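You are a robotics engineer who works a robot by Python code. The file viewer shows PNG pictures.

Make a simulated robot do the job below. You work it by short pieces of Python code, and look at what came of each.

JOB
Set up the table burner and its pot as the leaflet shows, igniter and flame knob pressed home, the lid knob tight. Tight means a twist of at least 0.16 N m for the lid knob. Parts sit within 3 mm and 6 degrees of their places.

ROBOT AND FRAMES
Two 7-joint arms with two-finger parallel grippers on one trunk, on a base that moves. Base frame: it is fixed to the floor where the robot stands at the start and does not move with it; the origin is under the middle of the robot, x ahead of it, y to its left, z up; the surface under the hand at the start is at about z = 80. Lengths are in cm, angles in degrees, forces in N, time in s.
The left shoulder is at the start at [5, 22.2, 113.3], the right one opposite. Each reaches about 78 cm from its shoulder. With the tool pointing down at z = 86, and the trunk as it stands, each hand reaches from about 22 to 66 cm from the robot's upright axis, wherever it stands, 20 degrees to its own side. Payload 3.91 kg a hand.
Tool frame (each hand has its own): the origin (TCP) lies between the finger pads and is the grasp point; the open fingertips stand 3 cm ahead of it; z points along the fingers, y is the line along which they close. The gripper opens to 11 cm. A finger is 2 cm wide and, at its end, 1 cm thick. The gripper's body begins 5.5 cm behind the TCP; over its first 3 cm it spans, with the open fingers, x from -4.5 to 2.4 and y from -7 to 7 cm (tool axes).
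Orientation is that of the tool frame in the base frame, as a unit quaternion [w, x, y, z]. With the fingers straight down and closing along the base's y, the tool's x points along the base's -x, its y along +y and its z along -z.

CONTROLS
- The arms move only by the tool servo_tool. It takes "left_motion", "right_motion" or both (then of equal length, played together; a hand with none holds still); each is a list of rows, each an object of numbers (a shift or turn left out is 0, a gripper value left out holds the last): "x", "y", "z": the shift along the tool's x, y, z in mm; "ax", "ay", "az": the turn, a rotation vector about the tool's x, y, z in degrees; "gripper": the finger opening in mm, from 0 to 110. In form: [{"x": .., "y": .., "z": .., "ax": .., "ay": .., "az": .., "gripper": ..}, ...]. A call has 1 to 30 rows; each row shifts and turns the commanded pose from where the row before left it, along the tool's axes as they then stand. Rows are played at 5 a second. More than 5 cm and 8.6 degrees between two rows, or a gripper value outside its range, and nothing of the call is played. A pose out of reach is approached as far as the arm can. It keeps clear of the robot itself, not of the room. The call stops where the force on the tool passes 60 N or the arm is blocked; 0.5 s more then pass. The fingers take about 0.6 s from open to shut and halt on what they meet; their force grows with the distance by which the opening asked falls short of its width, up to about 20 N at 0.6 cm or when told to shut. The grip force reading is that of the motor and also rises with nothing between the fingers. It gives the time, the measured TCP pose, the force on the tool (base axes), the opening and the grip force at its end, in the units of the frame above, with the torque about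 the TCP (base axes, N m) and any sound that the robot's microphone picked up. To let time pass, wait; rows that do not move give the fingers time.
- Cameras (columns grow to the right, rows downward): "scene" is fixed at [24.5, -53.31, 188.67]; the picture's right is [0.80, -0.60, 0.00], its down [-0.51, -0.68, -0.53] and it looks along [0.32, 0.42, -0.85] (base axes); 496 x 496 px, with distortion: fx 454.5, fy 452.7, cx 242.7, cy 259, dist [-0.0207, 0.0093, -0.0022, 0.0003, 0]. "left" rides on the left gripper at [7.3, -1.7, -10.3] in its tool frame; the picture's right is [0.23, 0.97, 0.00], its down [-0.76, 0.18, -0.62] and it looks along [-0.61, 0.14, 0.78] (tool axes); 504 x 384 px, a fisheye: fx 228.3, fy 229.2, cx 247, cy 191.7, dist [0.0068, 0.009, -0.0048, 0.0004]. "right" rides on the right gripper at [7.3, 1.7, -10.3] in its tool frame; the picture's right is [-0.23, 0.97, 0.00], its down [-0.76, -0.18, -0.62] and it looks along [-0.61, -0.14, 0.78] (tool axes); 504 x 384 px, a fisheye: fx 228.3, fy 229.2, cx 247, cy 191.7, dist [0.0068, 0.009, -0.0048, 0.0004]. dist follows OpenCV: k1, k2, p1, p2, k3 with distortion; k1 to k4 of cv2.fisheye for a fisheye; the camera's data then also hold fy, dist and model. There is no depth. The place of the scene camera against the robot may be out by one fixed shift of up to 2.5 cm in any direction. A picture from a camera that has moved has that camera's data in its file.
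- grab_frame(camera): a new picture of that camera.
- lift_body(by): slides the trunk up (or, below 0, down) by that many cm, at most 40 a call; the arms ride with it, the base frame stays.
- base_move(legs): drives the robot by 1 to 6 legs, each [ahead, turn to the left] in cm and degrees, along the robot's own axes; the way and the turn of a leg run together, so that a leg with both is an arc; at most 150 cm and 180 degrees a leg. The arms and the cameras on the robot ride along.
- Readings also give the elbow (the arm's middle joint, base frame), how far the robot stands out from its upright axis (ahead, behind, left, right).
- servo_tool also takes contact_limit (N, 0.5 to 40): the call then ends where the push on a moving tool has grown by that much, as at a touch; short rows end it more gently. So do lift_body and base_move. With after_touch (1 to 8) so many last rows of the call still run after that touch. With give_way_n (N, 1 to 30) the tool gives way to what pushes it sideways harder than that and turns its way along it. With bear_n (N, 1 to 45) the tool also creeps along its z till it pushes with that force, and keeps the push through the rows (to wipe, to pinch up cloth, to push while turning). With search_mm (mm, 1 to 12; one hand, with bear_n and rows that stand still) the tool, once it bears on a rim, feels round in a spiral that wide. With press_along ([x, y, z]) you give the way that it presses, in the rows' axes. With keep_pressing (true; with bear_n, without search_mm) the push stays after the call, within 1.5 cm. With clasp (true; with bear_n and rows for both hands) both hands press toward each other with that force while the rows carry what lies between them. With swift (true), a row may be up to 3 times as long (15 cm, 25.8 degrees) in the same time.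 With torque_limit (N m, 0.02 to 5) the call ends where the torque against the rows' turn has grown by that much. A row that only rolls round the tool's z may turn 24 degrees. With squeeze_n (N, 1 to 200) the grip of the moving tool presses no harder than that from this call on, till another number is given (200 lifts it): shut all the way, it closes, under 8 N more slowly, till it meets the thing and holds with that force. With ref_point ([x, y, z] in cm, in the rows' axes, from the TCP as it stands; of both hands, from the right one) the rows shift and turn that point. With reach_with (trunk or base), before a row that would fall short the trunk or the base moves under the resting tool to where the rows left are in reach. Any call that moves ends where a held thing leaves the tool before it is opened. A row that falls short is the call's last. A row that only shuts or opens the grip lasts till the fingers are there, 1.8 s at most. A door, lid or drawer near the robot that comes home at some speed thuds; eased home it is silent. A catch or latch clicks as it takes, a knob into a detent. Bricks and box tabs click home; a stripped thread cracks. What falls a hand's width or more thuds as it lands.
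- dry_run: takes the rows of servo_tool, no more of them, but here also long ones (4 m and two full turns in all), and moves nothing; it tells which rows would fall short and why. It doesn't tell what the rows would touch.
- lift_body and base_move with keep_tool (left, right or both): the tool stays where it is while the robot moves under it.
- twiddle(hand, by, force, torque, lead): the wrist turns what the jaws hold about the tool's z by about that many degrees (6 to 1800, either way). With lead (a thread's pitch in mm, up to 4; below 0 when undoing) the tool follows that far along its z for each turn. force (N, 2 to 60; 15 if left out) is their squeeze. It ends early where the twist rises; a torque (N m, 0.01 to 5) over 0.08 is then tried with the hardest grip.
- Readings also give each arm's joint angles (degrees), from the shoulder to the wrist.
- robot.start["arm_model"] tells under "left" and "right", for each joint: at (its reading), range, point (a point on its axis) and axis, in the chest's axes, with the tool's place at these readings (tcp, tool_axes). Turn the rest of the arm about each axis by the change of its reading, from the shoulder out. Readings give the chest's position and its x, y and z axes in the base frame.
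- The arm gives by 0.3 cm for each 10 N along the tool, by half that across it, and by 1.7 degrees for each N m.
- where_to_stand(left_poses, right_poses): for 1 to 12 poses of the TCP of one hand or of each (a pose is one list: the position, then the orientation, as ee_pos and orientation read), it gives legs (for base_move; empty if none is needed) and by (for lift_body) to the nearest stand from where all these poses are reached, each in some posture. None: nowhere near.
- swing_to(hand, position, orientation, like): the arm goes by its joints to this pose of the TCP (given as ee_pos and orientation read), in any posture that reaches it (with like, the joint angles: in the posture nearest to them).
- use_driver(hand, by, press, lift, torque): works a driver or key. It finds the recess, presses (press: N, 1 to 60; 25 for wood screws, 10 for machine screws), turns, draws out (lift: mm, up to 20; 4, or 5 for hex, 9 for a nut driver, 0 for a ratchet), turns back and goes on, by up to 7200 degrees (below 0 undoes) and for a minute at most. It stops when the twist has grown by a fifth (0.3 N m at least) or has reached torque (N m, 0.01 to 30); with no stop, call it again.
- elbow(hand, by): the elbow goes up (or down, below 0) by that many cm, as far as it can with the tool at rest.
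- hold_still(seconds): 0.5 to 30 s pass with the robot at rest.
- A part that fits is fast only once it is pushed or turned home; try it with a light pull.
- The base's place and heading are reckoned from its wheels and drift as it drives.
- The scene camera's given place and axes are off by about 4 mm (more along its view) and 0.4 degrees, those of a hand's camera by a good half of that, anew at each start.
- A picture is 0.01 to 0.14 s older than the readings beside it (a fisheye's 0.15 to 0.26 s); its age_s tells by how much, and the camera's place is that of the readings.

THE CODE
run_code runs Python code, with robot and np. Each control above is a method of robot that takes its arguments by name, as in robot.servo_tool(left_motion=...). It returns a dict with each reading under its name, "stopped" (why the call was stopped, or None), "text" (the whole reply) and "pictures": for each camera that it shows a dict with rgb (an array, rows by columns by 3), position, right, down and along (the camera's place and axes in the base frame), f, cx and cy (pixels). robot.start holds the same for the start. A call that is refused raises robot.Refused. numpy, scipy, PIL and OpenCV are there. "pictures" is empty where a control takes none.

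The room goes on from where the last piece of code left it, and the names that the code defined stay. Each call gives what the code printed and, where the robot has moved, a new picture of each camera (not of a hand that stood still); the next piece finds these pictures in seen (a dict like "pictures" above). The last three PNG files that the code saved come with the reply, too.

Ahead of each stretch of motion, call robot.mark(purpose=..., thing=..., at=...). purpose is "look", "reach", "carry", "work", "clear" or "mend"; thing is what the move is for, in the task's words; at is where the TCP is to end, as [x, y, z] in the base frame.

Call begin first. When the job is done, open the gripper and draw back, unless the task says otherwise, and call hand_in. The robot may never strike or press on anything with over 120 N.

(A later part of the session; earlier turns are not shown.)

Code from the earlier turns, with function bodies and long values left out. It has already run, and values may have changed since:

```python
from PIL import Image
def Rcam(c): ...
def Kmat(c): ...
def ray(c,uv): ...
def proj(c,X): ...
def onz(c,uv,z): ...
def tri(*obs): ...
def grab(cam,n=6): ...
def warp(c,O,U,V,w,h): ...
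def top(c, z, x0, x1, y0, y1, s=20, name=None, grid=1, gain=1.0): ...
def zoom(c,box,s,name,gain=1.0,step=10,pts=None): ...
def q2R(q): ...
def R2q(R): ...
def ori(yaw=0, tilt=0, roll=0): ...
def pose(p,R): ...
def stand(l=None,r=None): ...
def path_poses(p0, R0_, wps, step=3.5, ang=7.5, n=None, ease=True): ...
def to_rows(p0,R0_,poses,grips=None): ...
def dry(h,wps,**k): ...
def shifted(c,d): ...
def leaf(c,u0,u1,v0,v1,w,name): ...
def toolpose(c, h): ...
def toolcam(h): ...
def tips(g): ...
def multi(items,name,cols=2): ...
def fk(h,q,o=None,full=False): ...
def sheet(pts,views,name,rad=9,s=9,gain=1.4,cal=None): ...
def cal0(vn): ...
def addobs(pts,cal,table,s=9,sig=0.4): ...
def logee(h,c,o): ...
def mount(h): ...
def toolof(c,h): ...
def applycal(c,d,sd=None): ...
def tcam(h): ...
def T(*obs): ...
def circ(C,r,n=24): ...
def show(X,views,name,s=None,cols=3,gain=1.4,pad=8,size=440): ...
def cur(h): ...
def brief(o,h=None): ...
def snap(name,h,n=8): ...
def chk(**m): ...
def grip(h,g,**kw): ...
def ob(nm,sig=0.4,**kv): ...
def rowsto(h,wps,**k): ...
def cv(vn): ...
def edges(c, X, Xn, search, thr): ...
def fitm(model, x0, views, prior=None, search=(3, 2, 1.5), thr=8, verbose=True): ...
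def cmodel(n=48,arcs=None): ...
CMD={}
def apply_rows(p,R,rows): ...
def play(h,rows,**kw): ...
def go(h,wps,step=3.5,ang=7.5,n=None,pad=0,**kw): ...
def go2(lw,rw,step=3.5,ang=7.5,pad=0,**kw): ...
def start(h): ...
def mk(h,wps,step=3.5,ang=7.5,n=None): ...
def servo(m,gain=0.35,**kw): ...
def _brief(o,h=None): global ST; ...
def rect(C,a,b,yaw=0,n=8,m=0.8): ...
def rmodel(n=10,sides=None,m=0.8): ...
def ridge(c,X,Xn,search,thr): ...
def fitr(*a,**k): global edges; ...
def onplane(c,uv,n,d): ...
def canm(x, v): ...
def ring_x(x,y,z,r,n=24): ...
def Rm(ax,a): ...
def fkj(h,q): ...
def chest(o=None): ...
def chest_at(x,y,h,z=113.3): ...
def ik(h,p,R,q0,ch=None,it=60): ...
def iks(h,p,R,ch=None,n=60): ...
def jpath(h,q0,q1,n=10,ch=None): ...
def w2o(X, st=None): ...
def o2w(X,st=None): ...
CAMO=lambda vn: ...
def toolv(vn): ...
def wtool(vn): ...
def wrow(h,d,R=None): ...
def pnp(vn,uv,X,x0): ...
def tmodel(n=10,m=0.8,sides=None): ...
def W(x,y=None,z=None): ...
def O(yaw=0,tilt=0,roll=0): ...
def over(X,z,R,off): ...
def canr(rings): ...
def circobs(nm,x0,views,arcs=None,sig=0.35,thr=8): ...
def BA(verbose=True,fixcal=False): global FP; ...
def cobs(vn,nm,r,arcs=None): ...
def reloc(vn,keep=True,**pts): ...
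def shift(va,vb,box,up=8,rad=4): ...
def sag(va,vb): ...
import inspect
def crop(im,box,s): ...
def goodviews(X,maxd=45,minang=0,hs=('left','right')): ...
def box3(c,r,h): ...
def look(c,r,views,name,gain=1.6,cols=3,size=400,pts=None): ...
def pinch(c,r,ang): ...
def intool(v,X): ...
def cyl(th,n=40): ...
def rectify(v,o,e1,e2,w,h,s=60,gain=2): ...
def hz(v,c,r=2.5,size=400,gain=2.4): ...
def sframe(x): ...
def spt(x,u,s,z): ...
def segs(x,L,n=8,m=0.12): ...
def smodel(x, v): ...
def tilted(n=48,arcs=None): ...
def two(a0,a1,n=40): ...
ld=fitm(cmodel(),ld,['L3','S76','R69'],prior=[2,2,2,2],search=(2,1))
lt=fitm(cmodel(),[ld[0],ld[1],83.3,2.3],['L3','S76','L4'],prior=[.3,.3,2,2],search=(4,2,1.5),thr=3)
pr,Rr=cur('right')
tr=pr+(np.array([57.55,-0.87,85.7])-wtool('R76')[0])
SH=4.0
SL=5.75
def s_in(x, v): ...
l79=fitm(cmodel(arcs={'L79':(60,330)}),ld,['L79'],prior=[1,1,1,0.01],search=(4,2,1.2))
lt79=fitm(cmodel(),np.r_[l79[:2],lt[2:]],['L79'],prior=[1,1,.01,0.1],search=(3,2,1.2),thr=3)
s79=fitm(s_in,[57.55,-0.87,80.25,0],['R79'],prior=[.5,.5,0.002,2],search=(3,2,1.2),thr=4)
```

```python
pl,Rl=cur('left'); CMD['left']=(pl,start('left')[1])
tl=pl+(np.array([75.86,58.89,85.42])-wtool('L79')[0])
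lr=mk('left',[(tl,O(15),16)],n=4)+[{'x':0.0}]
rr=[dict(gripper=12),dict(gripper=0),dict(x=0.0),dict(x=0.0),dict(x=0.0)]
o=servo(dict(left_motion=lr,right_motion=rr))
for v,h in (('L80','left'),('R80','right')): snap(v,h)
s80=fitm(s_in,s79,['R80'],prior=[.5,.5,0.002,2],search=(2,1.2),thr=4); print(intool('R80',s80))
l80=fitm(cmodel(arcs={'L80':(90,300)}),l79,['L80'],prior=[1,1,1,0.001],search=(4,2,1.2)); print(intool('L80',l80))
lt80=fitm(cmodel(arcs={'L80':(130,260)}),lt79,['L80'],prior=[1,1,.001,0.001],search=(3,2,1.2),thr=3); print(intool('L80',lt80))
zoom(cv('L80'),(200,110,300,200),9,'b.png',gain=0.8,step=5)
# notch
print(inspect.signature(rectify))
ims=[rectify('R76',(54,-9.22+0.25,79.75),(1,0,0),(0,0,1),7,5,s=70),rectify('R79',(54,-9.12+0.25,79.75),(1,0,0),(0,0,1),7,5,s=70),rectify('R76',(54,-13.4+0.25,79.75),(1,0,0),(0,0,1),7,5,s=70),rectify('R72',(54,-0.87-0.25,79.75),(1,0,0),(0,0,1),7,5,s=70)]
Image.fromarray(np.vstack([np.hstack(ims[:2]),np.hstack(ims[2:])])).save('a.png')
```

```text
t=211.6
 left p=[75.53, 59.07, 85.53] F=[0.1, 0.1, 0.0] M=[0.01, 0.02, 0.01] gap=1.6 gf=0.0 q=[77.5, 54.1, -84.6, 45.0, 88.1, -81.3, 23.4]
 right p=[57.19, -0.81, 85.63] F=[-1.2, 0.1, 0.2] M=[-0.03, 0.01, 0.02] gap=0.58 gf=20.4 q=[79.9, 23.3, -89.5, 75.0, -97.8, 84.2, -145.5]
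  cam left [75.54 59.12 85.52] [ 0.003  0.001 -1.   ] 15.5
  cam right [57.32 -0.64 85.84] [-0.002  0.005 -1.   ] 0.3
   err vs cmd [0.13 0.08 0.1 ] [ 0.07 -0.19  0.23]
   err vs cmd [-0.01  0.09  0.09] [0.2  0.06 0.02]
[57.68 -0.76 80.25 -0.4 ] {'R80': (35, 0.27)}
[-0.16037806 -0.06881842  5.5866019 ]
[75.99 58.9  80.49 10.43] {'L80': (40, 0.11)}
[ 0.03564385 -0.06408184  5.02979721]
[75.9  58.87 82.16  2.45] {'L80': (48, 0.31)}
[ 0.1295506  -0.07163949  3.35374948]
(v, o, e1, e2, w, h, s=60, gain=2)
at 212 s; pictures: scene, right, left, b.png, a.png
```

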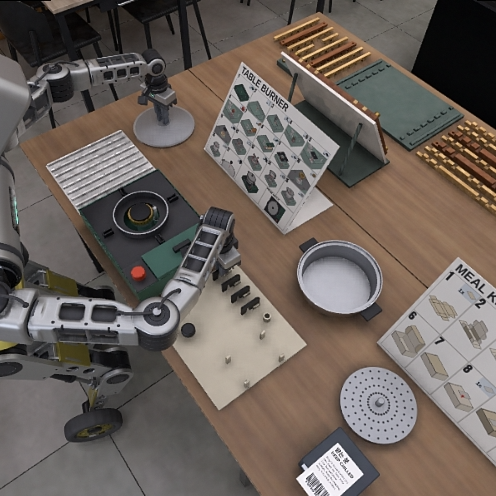

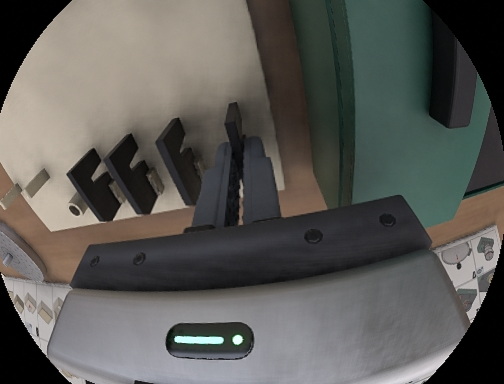

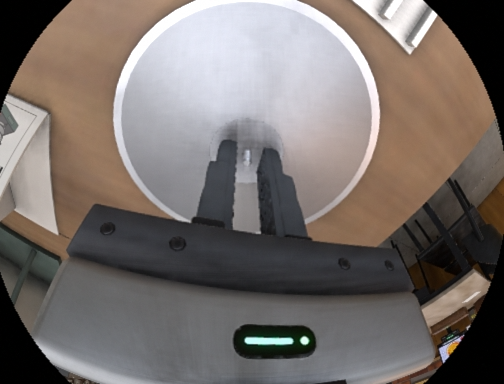

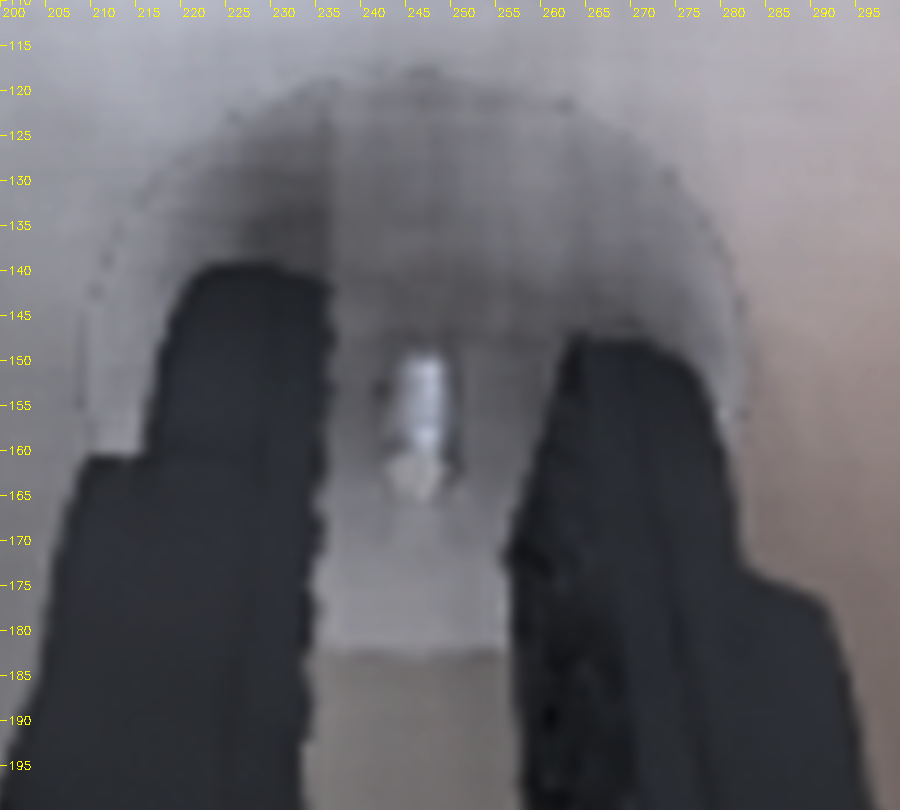

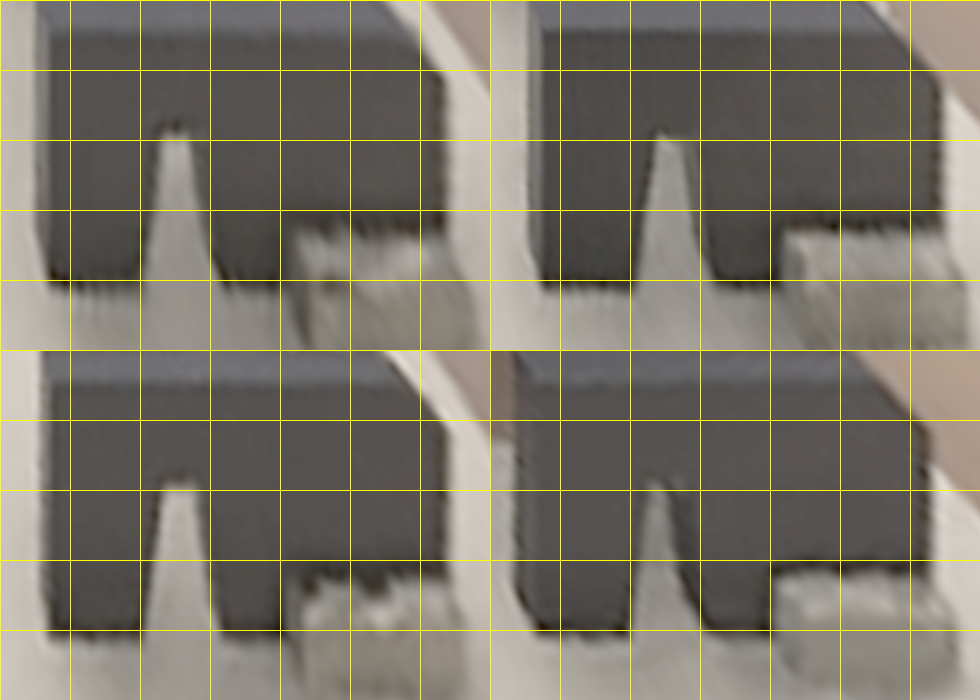

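```python
SH=3.65; SL=5.7
robot.mark(purpose='carry',thing='pot support',at=W(56.8,24.72,91.95).tolist())
pr=start('right')[0]
rr=mk('right',[(pr+[0,0,5],O(0)),(W(57.5,1.5,96),O(0)),(W(56.9,20,96.5),O(0)),(W(56.8,24.72,94.7),O(0))],step=3.3)+[{'x':0.0}]
lr=[dict(x=0.8,y=-0.6,z=2.2),dict(x=0.0),dict(gripper=0)]; lr+=[{'x':0.0}]*(len(rr)-len(lr))
o=servo(dict(left_motion=lr,right_motion=rr))
for v,h in (('L81','left'),('R81','right'),('S81','scene')): snap(v,h)
print(wtool('R81')[0])
zoom(cv('R81'),(150,0,330,230),4.5,'a.png',gain=2.2)
```

```text
t=214.5
 left p=[75.47, 59.0, 85.44] F=[0.9, 1.2, 4.6] M=[0.04, -0.03, 0.02] gap=0.53 gf=20.0 q=[77.3, 54.3, -84.5, 45.4, 88.0, -80.9, 23.7]
 right p=[56.25, 24.71, 94.65] F=[-0.1, 0.2, -1.1] M=[0.02, -0.02, 0.01] gap=0.58 gf=20.2 q=[89.0, -12.3, -86.8, 62.0, -92.3, 92.5, -123.3]
  cam left [75.49 59.01 85.36] [ 0.006  0.001 -1.   ] 15.6
  cam right [56.28 24.67 94.57] [-0.001  0.004 -1.   ] 0.4
   err vs cmd [0.1  0.02 0.13] [ 0.04 -0.3   0.24]
   err vs cmd [-0.2  -0.13 -0.13] [0.22 0.07 0.14]
[56.59783339 24.59067195 94.57436323]
at 215 s; pictures: scene, right, left, a.png
```

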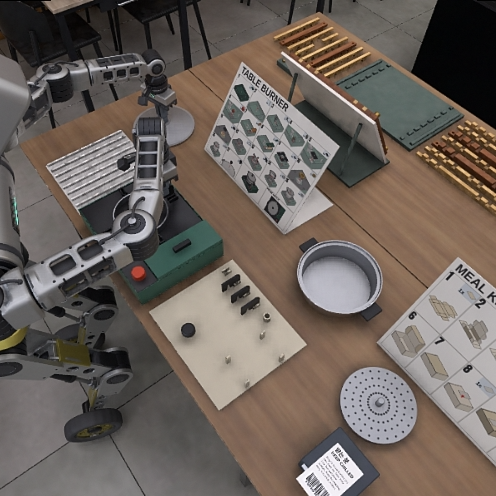

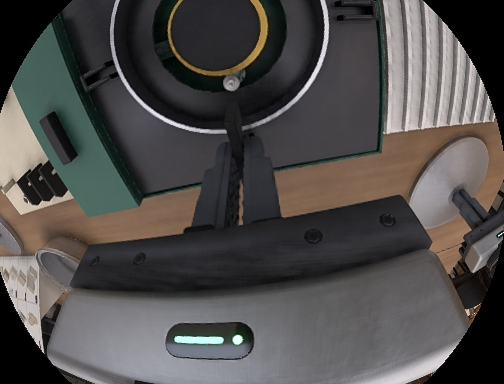

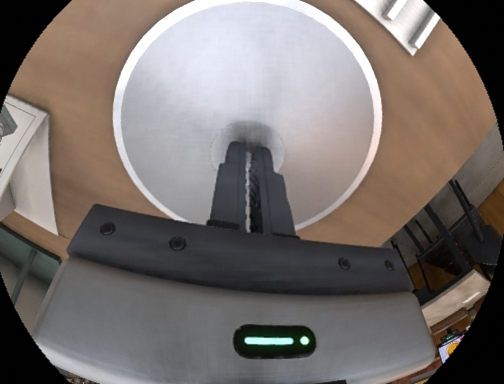

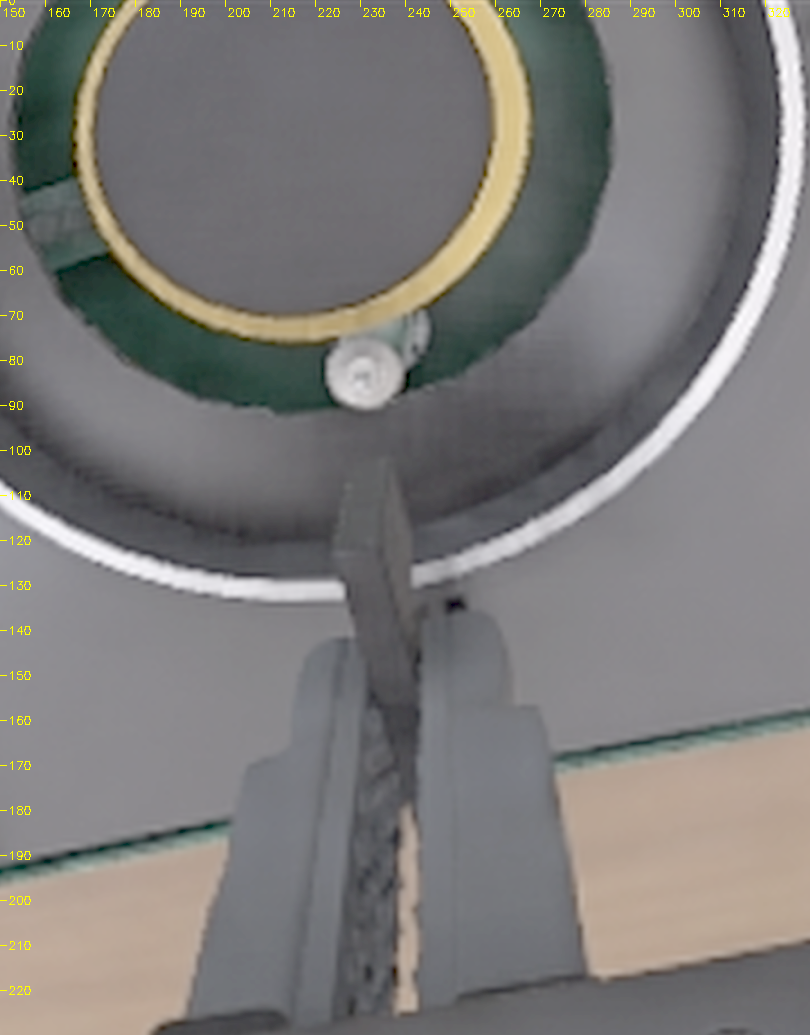

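```python
def plate(v,ra,ha,c=(48.7,24.7),show_=None):
    t=fitm(two(*ra),np.r_[c[0],c[1],88.8,7.11,7.47],[v],prior=[1,1,1,0.001,0.001],search=(2.5,1.5,1))
    h=fitm(cmodel(arcs={v:ha}),[t[0]-.1,t[1]+.05,t[2]-2.07,4.94],[v],prior=[1,1,0.001,0.001],search=(3,2,1.5))
    return t,h
t81,h81=plate('R81',(-95,110),(-90,110))
p,R=wtool('R81')
# support in tool from its near end
X=np.array([onz(cv('R81'),uv,p[2]-1.58) for uv in ((224,123),(234,121.7))]); print('top inner',intool('R81',X[0]).round(2),intool('R81',X[1]).round(2))
X=np.array([onz(cv('R81'),uv,p[2]-5.23) for uv in ((228,103.5),(236,101.7))]); print('bot inner',intool('R81',X[0]).round(2),intool('R81',X[1]).round(2))
print(onz(cv('R81'),(251,134.5),86.75))
zoom(cv('R81'),(70,0,390,160),3.3,'a.png',gain=2.2,step=20,pts=proj(cv('R81'),np.vstack([two(-95,110)(t81,'')[0],cmodel()(h81,'')[0]])))
zoom(cv('R81'),(215,92,265,150),15,'b.png',gain=2.2,step=5)
```

```text
[48.73 24.58 88.84  7.11  7.47] {'R81': (70, 0.12)}
[48.59 24.62 86.77  4.94] {'R81': (45, 0.37)}
top inner [ 2.73 -0.28  1.58] [2.67 0.26 1.58]
bot inner [ 2.76 -0.31  5.23] [2.75 0.25 5.23]
[57.60088211 25.11994713 86.75      ]
at 215 s; pictures: a.png, b.png
```

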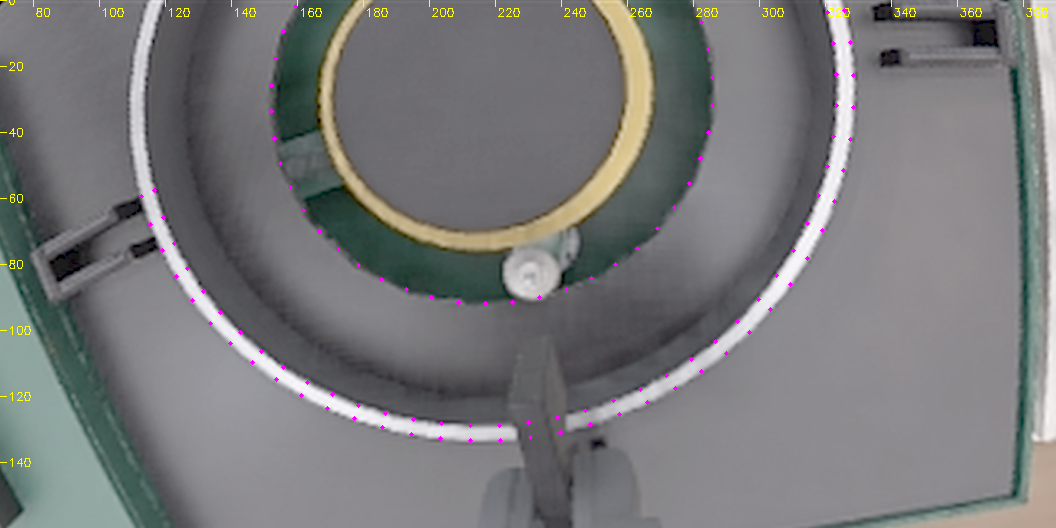

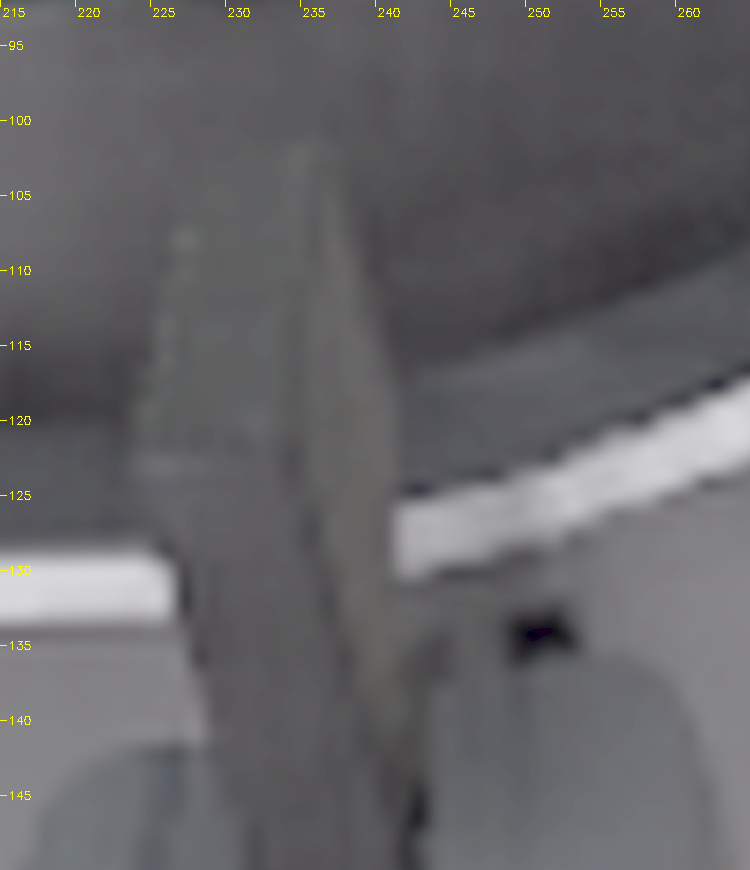

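```python
def lower(h,d,z1,z2,R=None,step=0.35,lim=4):
    p,_=cur(h); R=R or start(h)[1]; CMD[h]=(p,start(h)[1]); t=p+[d[0],d[1],0]
    return go(h,[([t[0],t[1],z1],R),([t[0],t[1],z2],R)],step=step,contact_limit=lim)
o=lower('right',(0.23,0.0),94.0,91.6,R=O(0.1))
snap('R82','right'); p,R=wtool('R82'); print(p)
t82,h82=plate('R82',(-85,100),(-80,100))
zoom(cv('R82'),(195,80,285,170),10,'b.png',gain=2.4,step=5)
```

```text
t=217.0
 right p=[56.51, 24.63, 92.04] F=[-0.6, 0.4, 0.5] M=[0.02, 0.03, -0.02] gap=0.58 gf=20.2 q=[86.6, -12.8, -88.8, 61.0, -93.9, 90.1, -123.9]
 | stopped in row 9 (right hand): the force on the tool changed by as much as was asked; the commanded pose now lies on the row's line, as far along as the tool got
  cam right [56.68 24.75 92.02] [ 0.001 -0.002 -1.   ] 0.3
[56.99280938 24.66827418 92.01749165]
[48.87 24.7  88.87  7.11  7.47] {'R82': (67, 0.16)}
[48.74 24.73 86.8   4.94] {'R82': (45, 0.45)}
at 217 s; pictures: scene, right, b.png
```

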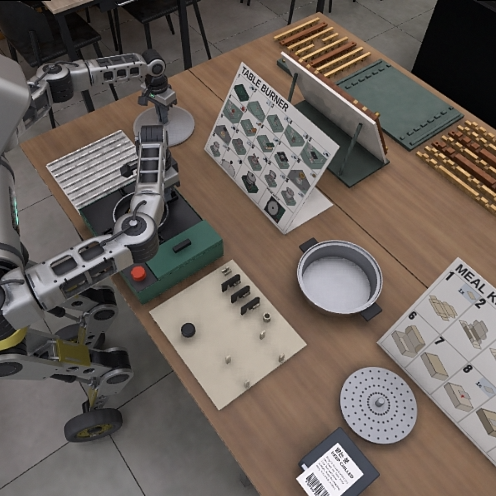

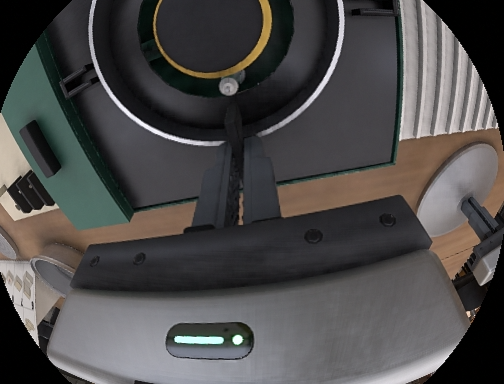

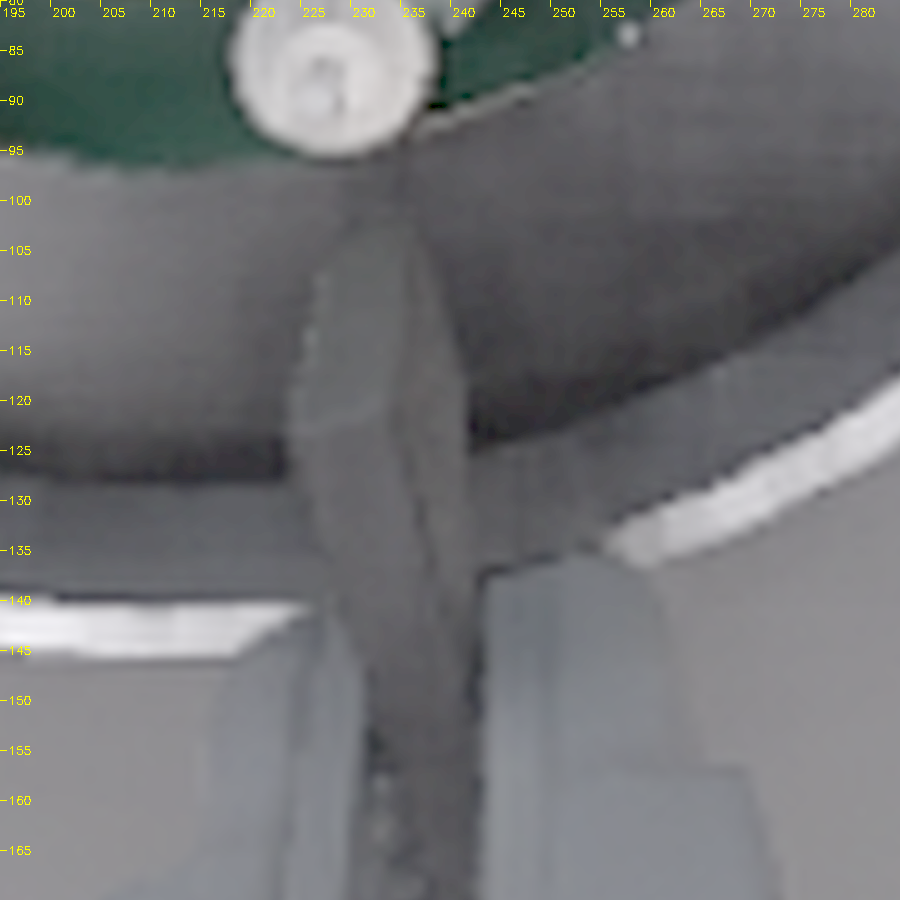

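```python
def letgo(h,thing,g=17,up=(10,22)):
    p,R=start(h)
    robot.mark(purpose='clear',thing=thing,at=[float(p[0]),float(p[1]),float(p[2]+sum(up)/10)])
    return play(h,[dict(z=-0.4,gripper=g),dict(z=0.0)]+[dict(z=-float(u)) for u in up])
o=letgo('right','pot support')
snap('R83','right')
robot.mark(purpose='reach',thing='pot support',at=W(57.55,-5.05,85.8).tolist())
o=go('right',[(W(57,20,97),O(0)),(W(57.5,0,95.5),O(0),20),(W(57.55,-5.05,91),O(0),20),(W(57.55,-5.05,85.8),O(0),20)],step=3.5,pad=1)
snap('R84','right'); snap('S84','scene'); print(wtool('R84')[0])
s84=fitm(s_in,[57.55,-5.05,80.62,0],['R84'],prior=[.5,.5,0.002,2],search=(4,2,1.2),thr=4); print(intool('R84',s84))
zoom(cv('R84'),(190,70,300,230),6,'a.png',gain=2,pts=proj(cv('R84'),s_in(s84,'')[0]))
zoom(cv('S84'),(100,175,200,260),10,'b.png',gain=2.2)
```

```text
t=218.7
 right p=[56.68, 24.62, 95.25] F=[-0.9, -0.5, 0.5] M=[0.02, -0.04, 0.0] gap=1.68 gf=0.1 q=[89.8, -12.8, -86.7, 60.9, -92.0, 92.9, -124.0]
  cam right [56.66 24.76 95.12] [ 0.002 -0.001 -1.   ] 0.3
   err vs cmd [-0.02  0.01 -0.13] [ 0.02 -0.06  0.  ]
t=222.0
 right p=[57.49, -4.98, 85.75] F=[-0.6, -0.1, -0.5] M=[0.02, 0.02, -0.02] gap=1.94 gf=0.0 q=[80.1, 27.1, -89.4, 72.5, -97.0, 83.8, -151.8]
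  cam right [57.48 -5.15 85.73] [-0.002  0.001 -1.   ] 0.3
   err vs cmd [ 0.12 -0.18 -0.07] [0.08 0.13 0.07]
[57.67296884 -5.22834207 85.73082528]
[57.62 -5.04 80.62 -0.33] {'R84': (36, 0.36)}
[0.03708271 0.18096639 5.11117432]
at 222 s; pictures: scene, right, a.png, b.png
```

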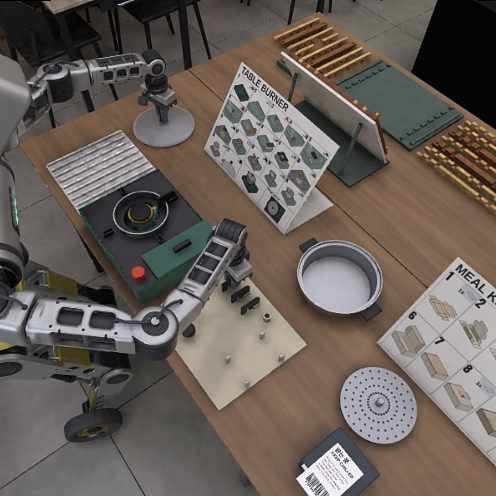

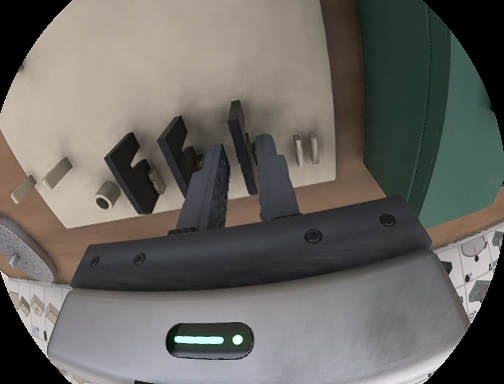

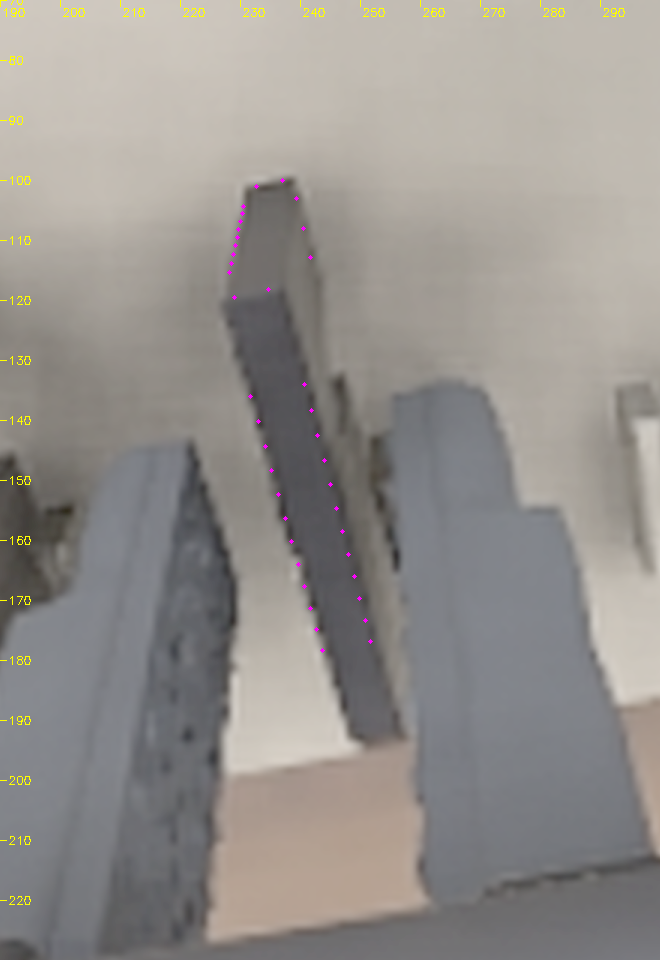

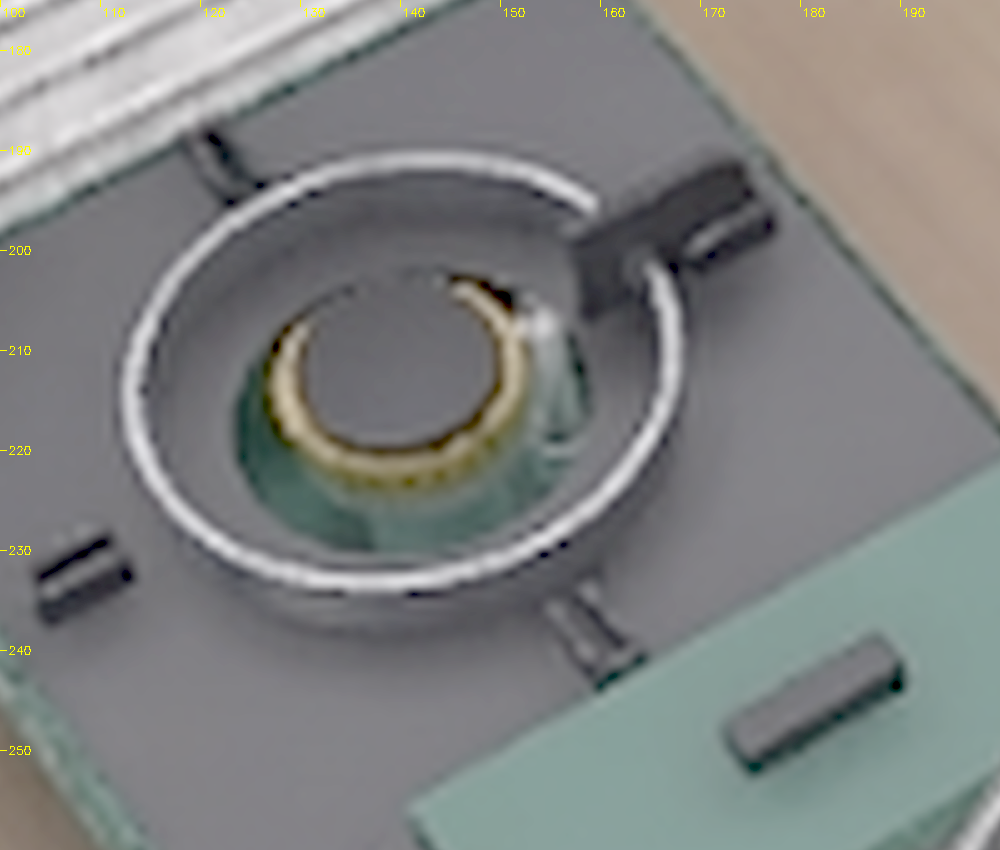

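```python
CMD['right']=cur('right')
o=play('right',[dict(y=1.9,z=-1.0,gripper=14),dict(gripper=0)])
robot.mark(purpose='carry',thing='pot support',at=W(48.68,16.42,92).tolist())
pr=start('right')[0]
o=go('right',[(pr+[0,0,4.5],O(0)),(W(56.8,-3.5,95.5),O(-18)),(W(49.5,13.5,96.8),O(-84)),(W(48.68,16.42,94.8),O(-90))],step=3.3,ang=8,pad=1)
snap('R85','right'); print(wtool('R85')[0])
zoom(cv('R85'),(70,0,390,230),3.3,'a.png',gain=2.2,step=20)
zoom(cv('R85'),(215,92,265,150),15,'b.png',gain=2.2,step=5)
```

```text
t=222.7
 right p=[57.47, -4.8, 85.61] F=[-0.9, -1.0, -0.2] M=[-0.01, -0.01, -0.01] gap=0.54 gf=19.9 q=[80.2, 27.0, -89.3, 72.8, -97.0, 83.9, -151.4]
  cam right [57.52 -4.94 85.71] [-0.003  0.002 -1.   ] 0.2
   err vs cmd [ 0.04  0.02 -0.13] [ 0.05  0.03 -0.11]
t=226.3
 right p=[48.2, 16.73, 94.92] F=[-0.5, 0.7, -1.0] M=[-0.03, -0.01, 0.0] gap=0.54 gf=19.8 q=[87.9, 9.7, -85.6, 97.2, -91.8, 94.4, -20.3]
  cam right [48.28 16.72 94.91] [ 0.004 -0.004 -1.   ] -89.6
   err vs cmd [-0.12  0.25  0.11] [-0.25 -0.21  0.2 ]
[48.56422207 16.67314777 94.9052458 ]
at 226 s; pictures: scene, right, a.png, b.png
```

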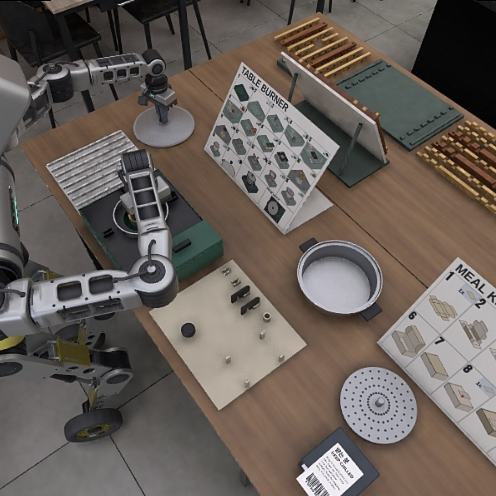

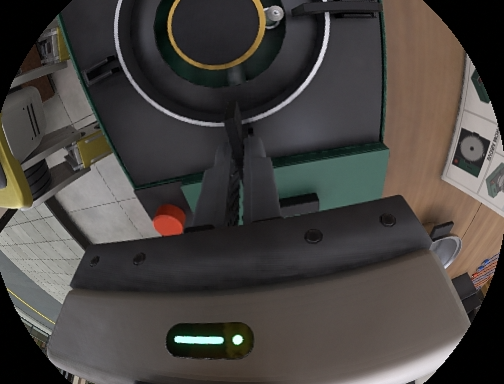

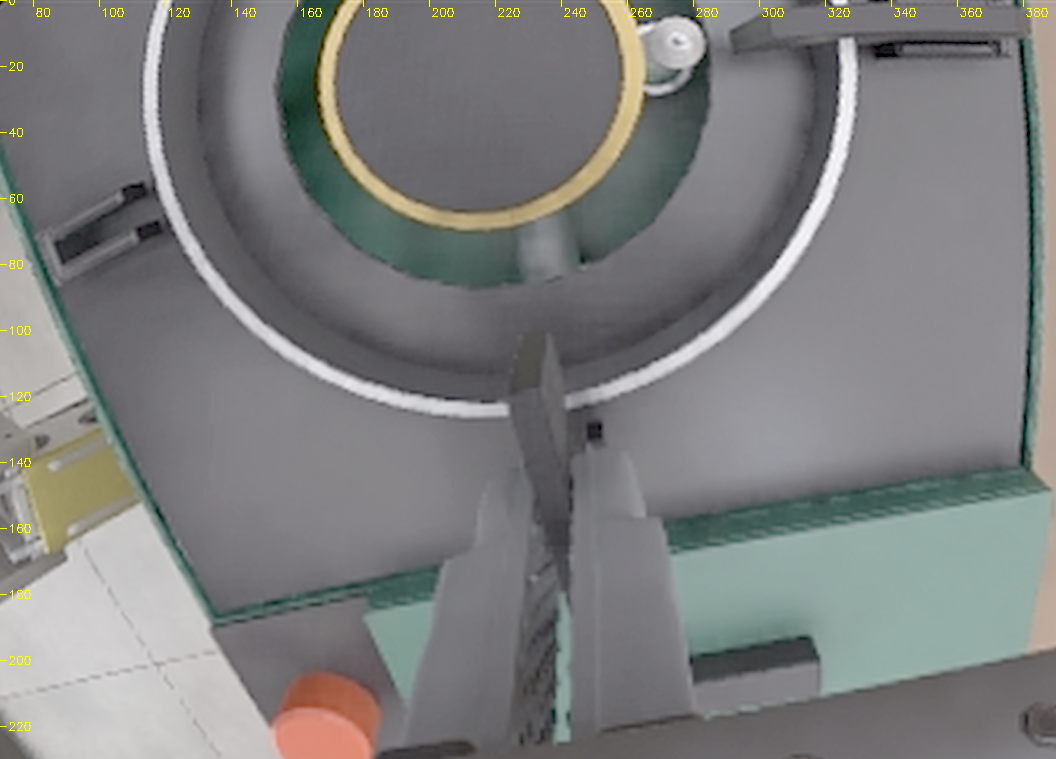

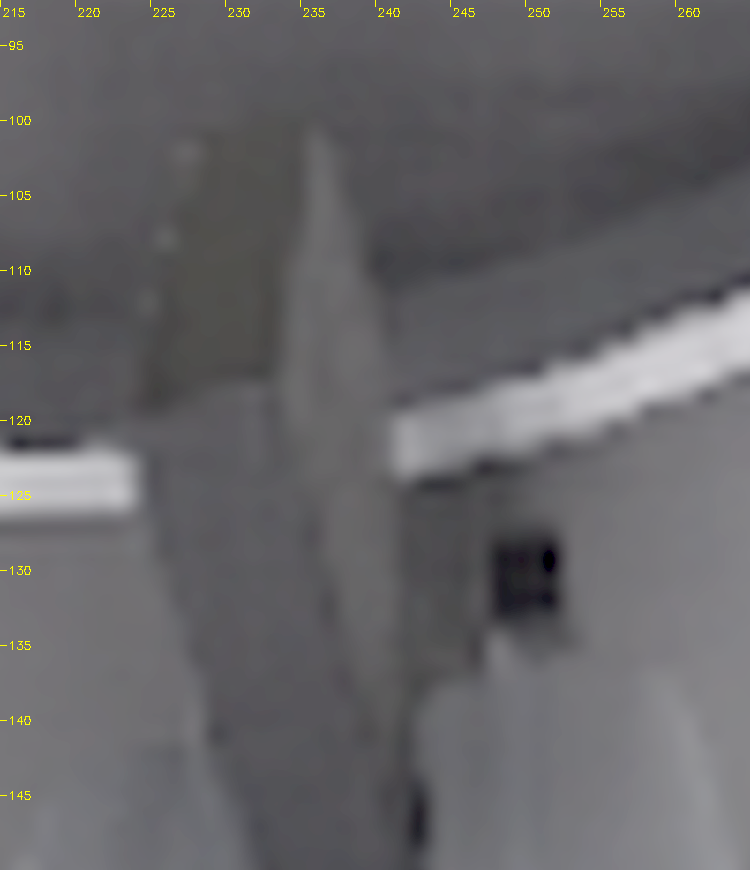

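```python
t85,h85=plate('R85',(-185,-10),(-180,-20))
p,R=wtool('R85')
def ontool(v,uv,zt):
    p,R=wtool(v); n=R.apply([0,0,1]); return intool(v,onplane(cv(v),np.array([uv],float),n,n@p+zt)[0])
print('top',ontool('R85',(223.7,119.5),1.45).round(2),ontool('R85',(233.7,117.5),1.45).round(2))
print('bot',ontool('R85',(228,101.5),5.1).round(2),ontool('R85',(235.7,100.3),5.1).round(2))
print('wall base',onz(cv('R85'),(247.8,127.8),86.75).round(2),onz(cv('R85'),(252.3,127.3),86.75).round(2))
print('notch',(p+R.apply([0.97,0,5.1])).round(2),'foot',(p+R.apply([-2.0,0,5.1])).round(2))
```

```text
[48.79 24.85 88.74  7.11  7.47] {'R85': (77, 0.12)}
[48.65 24.9  86.67  4.94] {'R85': (46, 0.27)}
top [ 2.97 -0.22  1.45] [2.95 0.32 1.45]
bot [ 2.93 -0.26  5.1 ] [2.89 0.26 5.1 ]
wall base [48.94 16.15 86.75] [49.32 16.11 86.75]
notch [48.58 17.62 89.8 ] foot [48.59 14.65 89.81]
at 226 s; pictures: none, as the robot has not moved
```

```python
o=lower('right',(0.02,-0.11),94.0,91.5,R=O(-90))
snap('R86','right'); p,R=wtool('R86'); print(p)
t86,h86=plate('R86',(-175,-10),(-170,-20))
print('notch',(p+R.apply([1.02,0,5.1])).round(2),'foot',(p+R.apply([-2.0,0,5.1])).round(2))
zoom(cv('R86'),(195,80,285,170),10,'b.png',gain=2.4,step=5)
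```

```text
t=229.1
 right p=[48.29, 16.42, 92.02] F=[0.5, 0.2, 0.6] M=[0.0, 0.02, -0.01] gap=0.54 gf=20.0 q=[85.1, 10.3, -88.0, 97.4, -94.7, 91.7, -20.8]
 | stopped in row 11 (right hand): the force on the tool changed by as much as was asked; the commanded pose now lies on the row's line, as far along as the tool got
  cam right [48.31 16.49 91.94] [ 0.003 -0.003 -1.   ] -89.5
[48.58874711 16.44489652 91.93802772]
[48.75 24.68 88.78  7.11  7.47] {'R86': (75, 0.14)}
[48.6  24.67 86.71  4.94] {'R86': (48, 0.3)}
notch [48.6  17.45 86.83] foot [48.61 14.43 86.84]
at 229 s; pictures: scene, right, b.png
```

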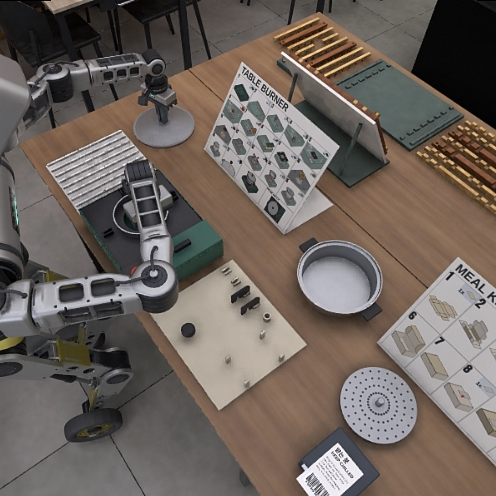

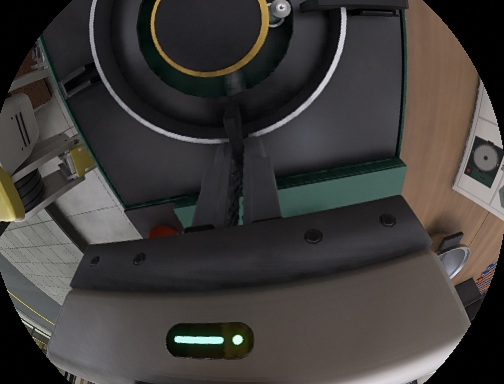

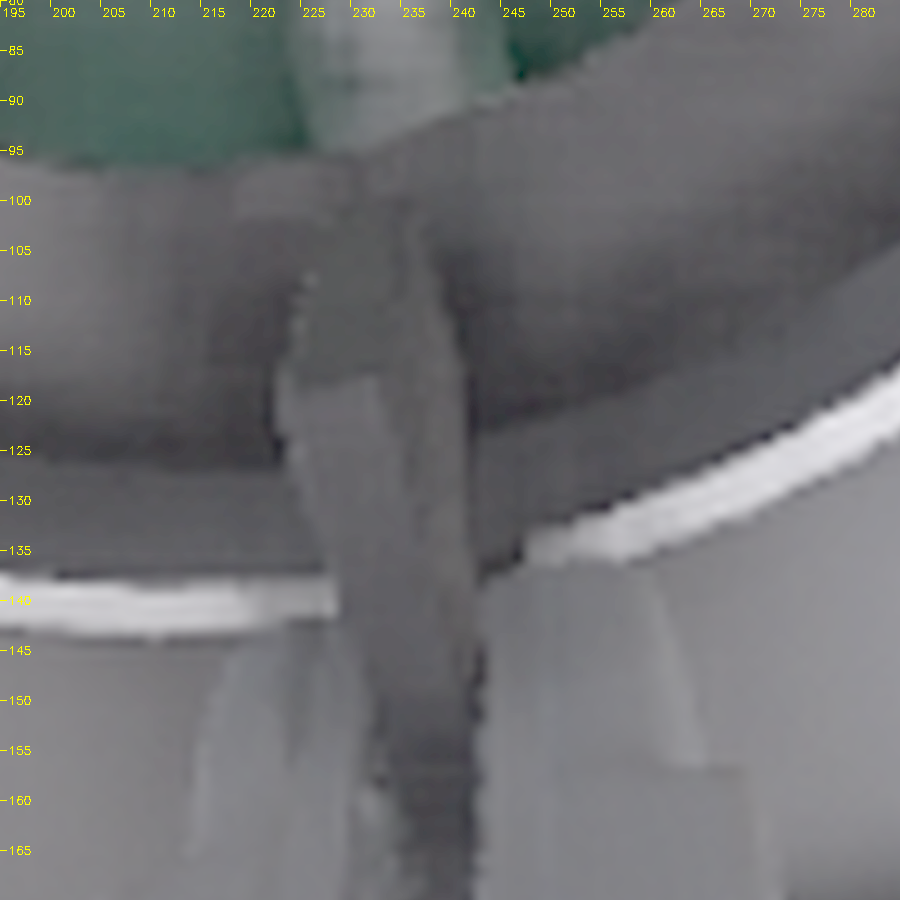

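```python
o=letgo('right','pot support')
robot.mark(purpose='reach',thing='pot support',at=W(57.6,-9.22,85.85).tolist())
o=go('right',[(W(49.5,13,96.8),O(-98)),(W(56.5,-6,95),O(-168),20),(W(57.6,-9.22,90.5),O(-180),20),(W(57.6,-9.22,85.85),O(-180),20)],step=3.3,ang=8,pad=1)
snap('R87','right'); snap('S87','scene'); print(wtool('R87')[0])
def s_out(x,v):
    L=[((0.1,1,SH),(SL-0.9,1,SH)),((0.1,-1,SH),(SL-0.9,-1,SH)),((0,-1,SH),(0,1,SH)),((SL-0.8,-1,SH),(SL-0.8,1,SH)),((SL,1,1.2),(SL,1,SH-0.8)),((SL,-1,1.2),(SL,-1,SH-0.8)),((SL,-1,SH-0.8),(SL,1,SH-0.8))]
    return segs(x,L,m=0.2)
s87=fitm(s_out,[57.6,-9.22,80.62,0],['R87'],prior=[.5,.5,0.002,2],search=(4,2,1.2),thr=4); print(intool('R87',s87))
zoom(cv('R87'),(190,70,300,230),6,'a.png',gain=2,pts=proj(cv('R87'),s_out(s87,'')[0]))
zoom(cv('S87'),(100,175,200,260),10,'b.png',gain=2.2)
```

```text
t=230.6
 right p=[48.29, 16.72, 95.32] F=[0.6, 0.5, -0.4] M=[-0.02, 0.01, -0.01] gap=1.66 gf=0.1 q=[88.3, 9.8, -85.2, 97.2, -91.3, 94.7, -20.5]
  cam right [48.37 16.79 95.31] [ 0.004 -0.002 -1.   ] -89.5
   err vs cmd [0.07 0.29 0.13] [ 0.06 -0.05 -0.  ]
t=234.0
 right p=[57.11, -8.96, 85.74] F=[-0.5, 0.7, -0.5] M=[-0.04, 0.02, 0.02] gap=1.98 gf=0.1 q=[78.8, 31.0, -86.6, 71.2, -98.1, 84.9, 23.1]
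  cam right [57.04 -8.91 85.78] [-0.006  0.004 -1.   ] 179.9
   err vs cmd [-0.39  0.23 -0.07] [ 0.25  0.34 -0.33]
[57.21232327 -8.99322314 85.78196525]
[57.7  -9.13 80.62 -0.32] {'R87': (38, 0.45)}
[0.51777076 0.16000231 5.15832667]
at 234 s; pictures: scene, right, a.png, b.png
```

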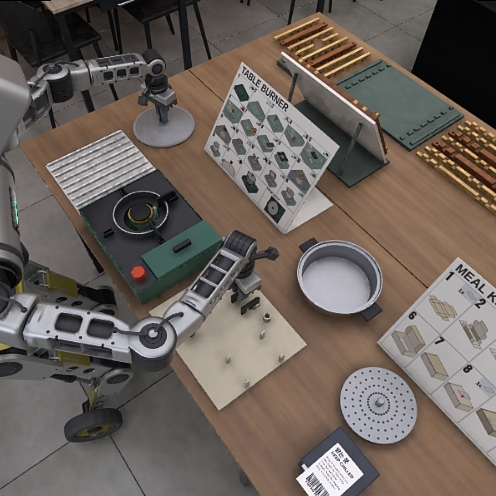

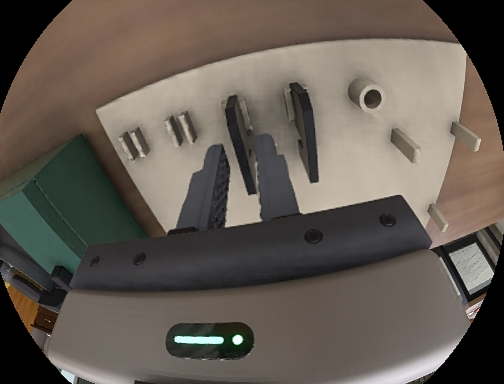

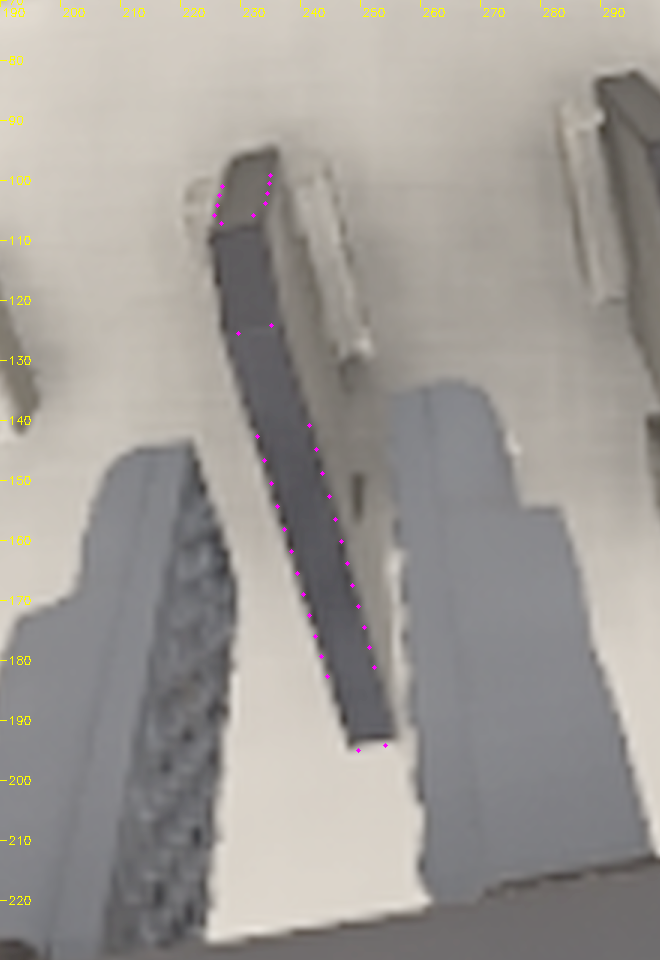

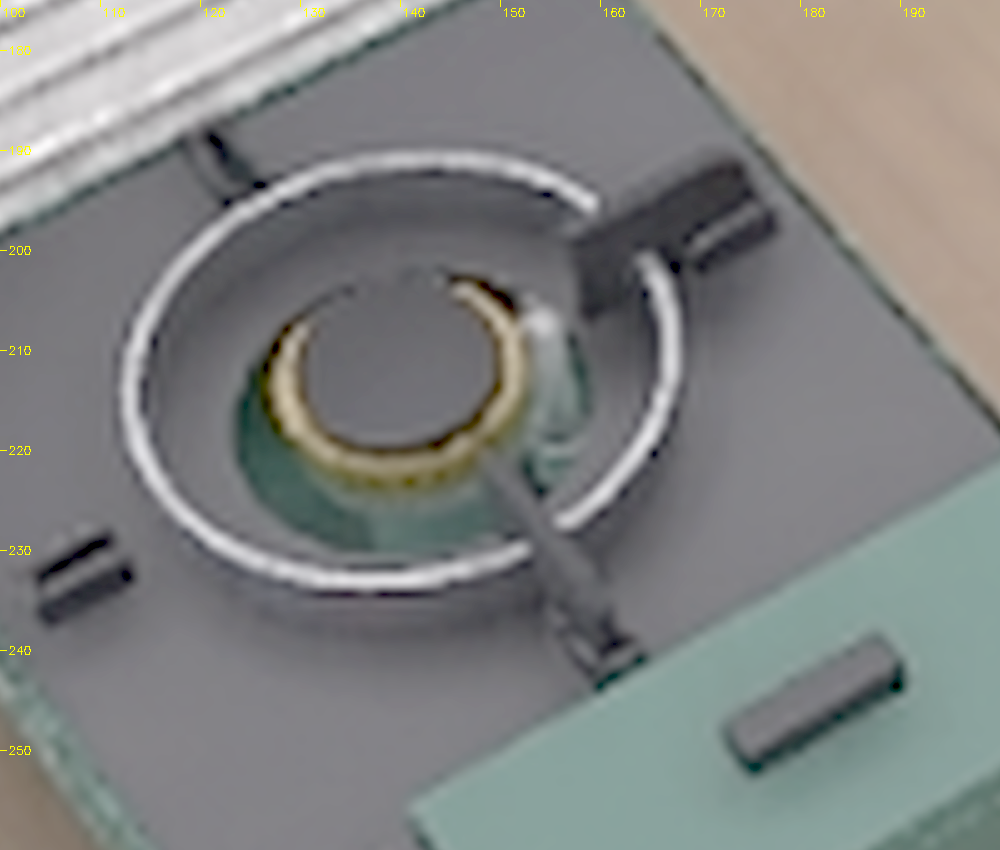

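```python
CMD['right']=cur('right')
o=play('right',[dict(x=4.5,y=1.6,z=-0.5,gripper=14),dict(gripper=0)])
snap('R88','right')
robot.mark(purpose='carry',thing='pot support',at=W(48.68,32.9,92).tolist())
pr=start('right')[0]
o=go('right',[(pr+[0,0,5],O(-180)),(W(57,-6,96),O(-168)),(W(53,12,98),O(-128)),(W(49,30,97.5),O(-94)),(W(48.68,32.9,94.8),O(-90))],step=3.4,ang=8,pad=1)
snap('R89','right'); print(wtool('R89')[0])
zoom(cv('R89'),(70,0,390,230),3.3,'a.png',gain=2.2,step=20)
zoom(cv('R89'),(205,75,270,150),13,'b.png',gain=2.2,step=5)
```

```text
t=234.7
 right p=[57.58, -9.37, 85.75] F=[0.0, 1.2, -0.1] M=[0.11, 0.05, 0.02] gap=0.54 gf=20.1 q=[79.0, 30.1, -86.5, 69.3, -97.9, 84.9, 21.9]
  cam right [57.54 -9.24 85.78] [-0.006  0.004 -1.   ] -179.9
   err vs cmd [ 0.05 -0.17 -0.05] [-0.03  0.01  0.18]
t=238.8
 right p=[48.41, 32.66, 94.8] F=[-0.1, 0.4, -1.1] M=[0.06, 0.01, 0.04] gap=0.54 gf=20.2 q=[88.8, -19.8, -86.7, 72.5, -92.4, 93.1, -15.3]
  cam right [48.3  32.76 94.71] [ 0.005 -0.001 -1.   ] -89.9
   err vs cmd [-0.03 -0.18 -0.09] [-0.05 -0.28 -0.09]
[48.64586202 32.71603998 94.70709907]
at 239 s; pictures: scene, right, a.png, b.png
```

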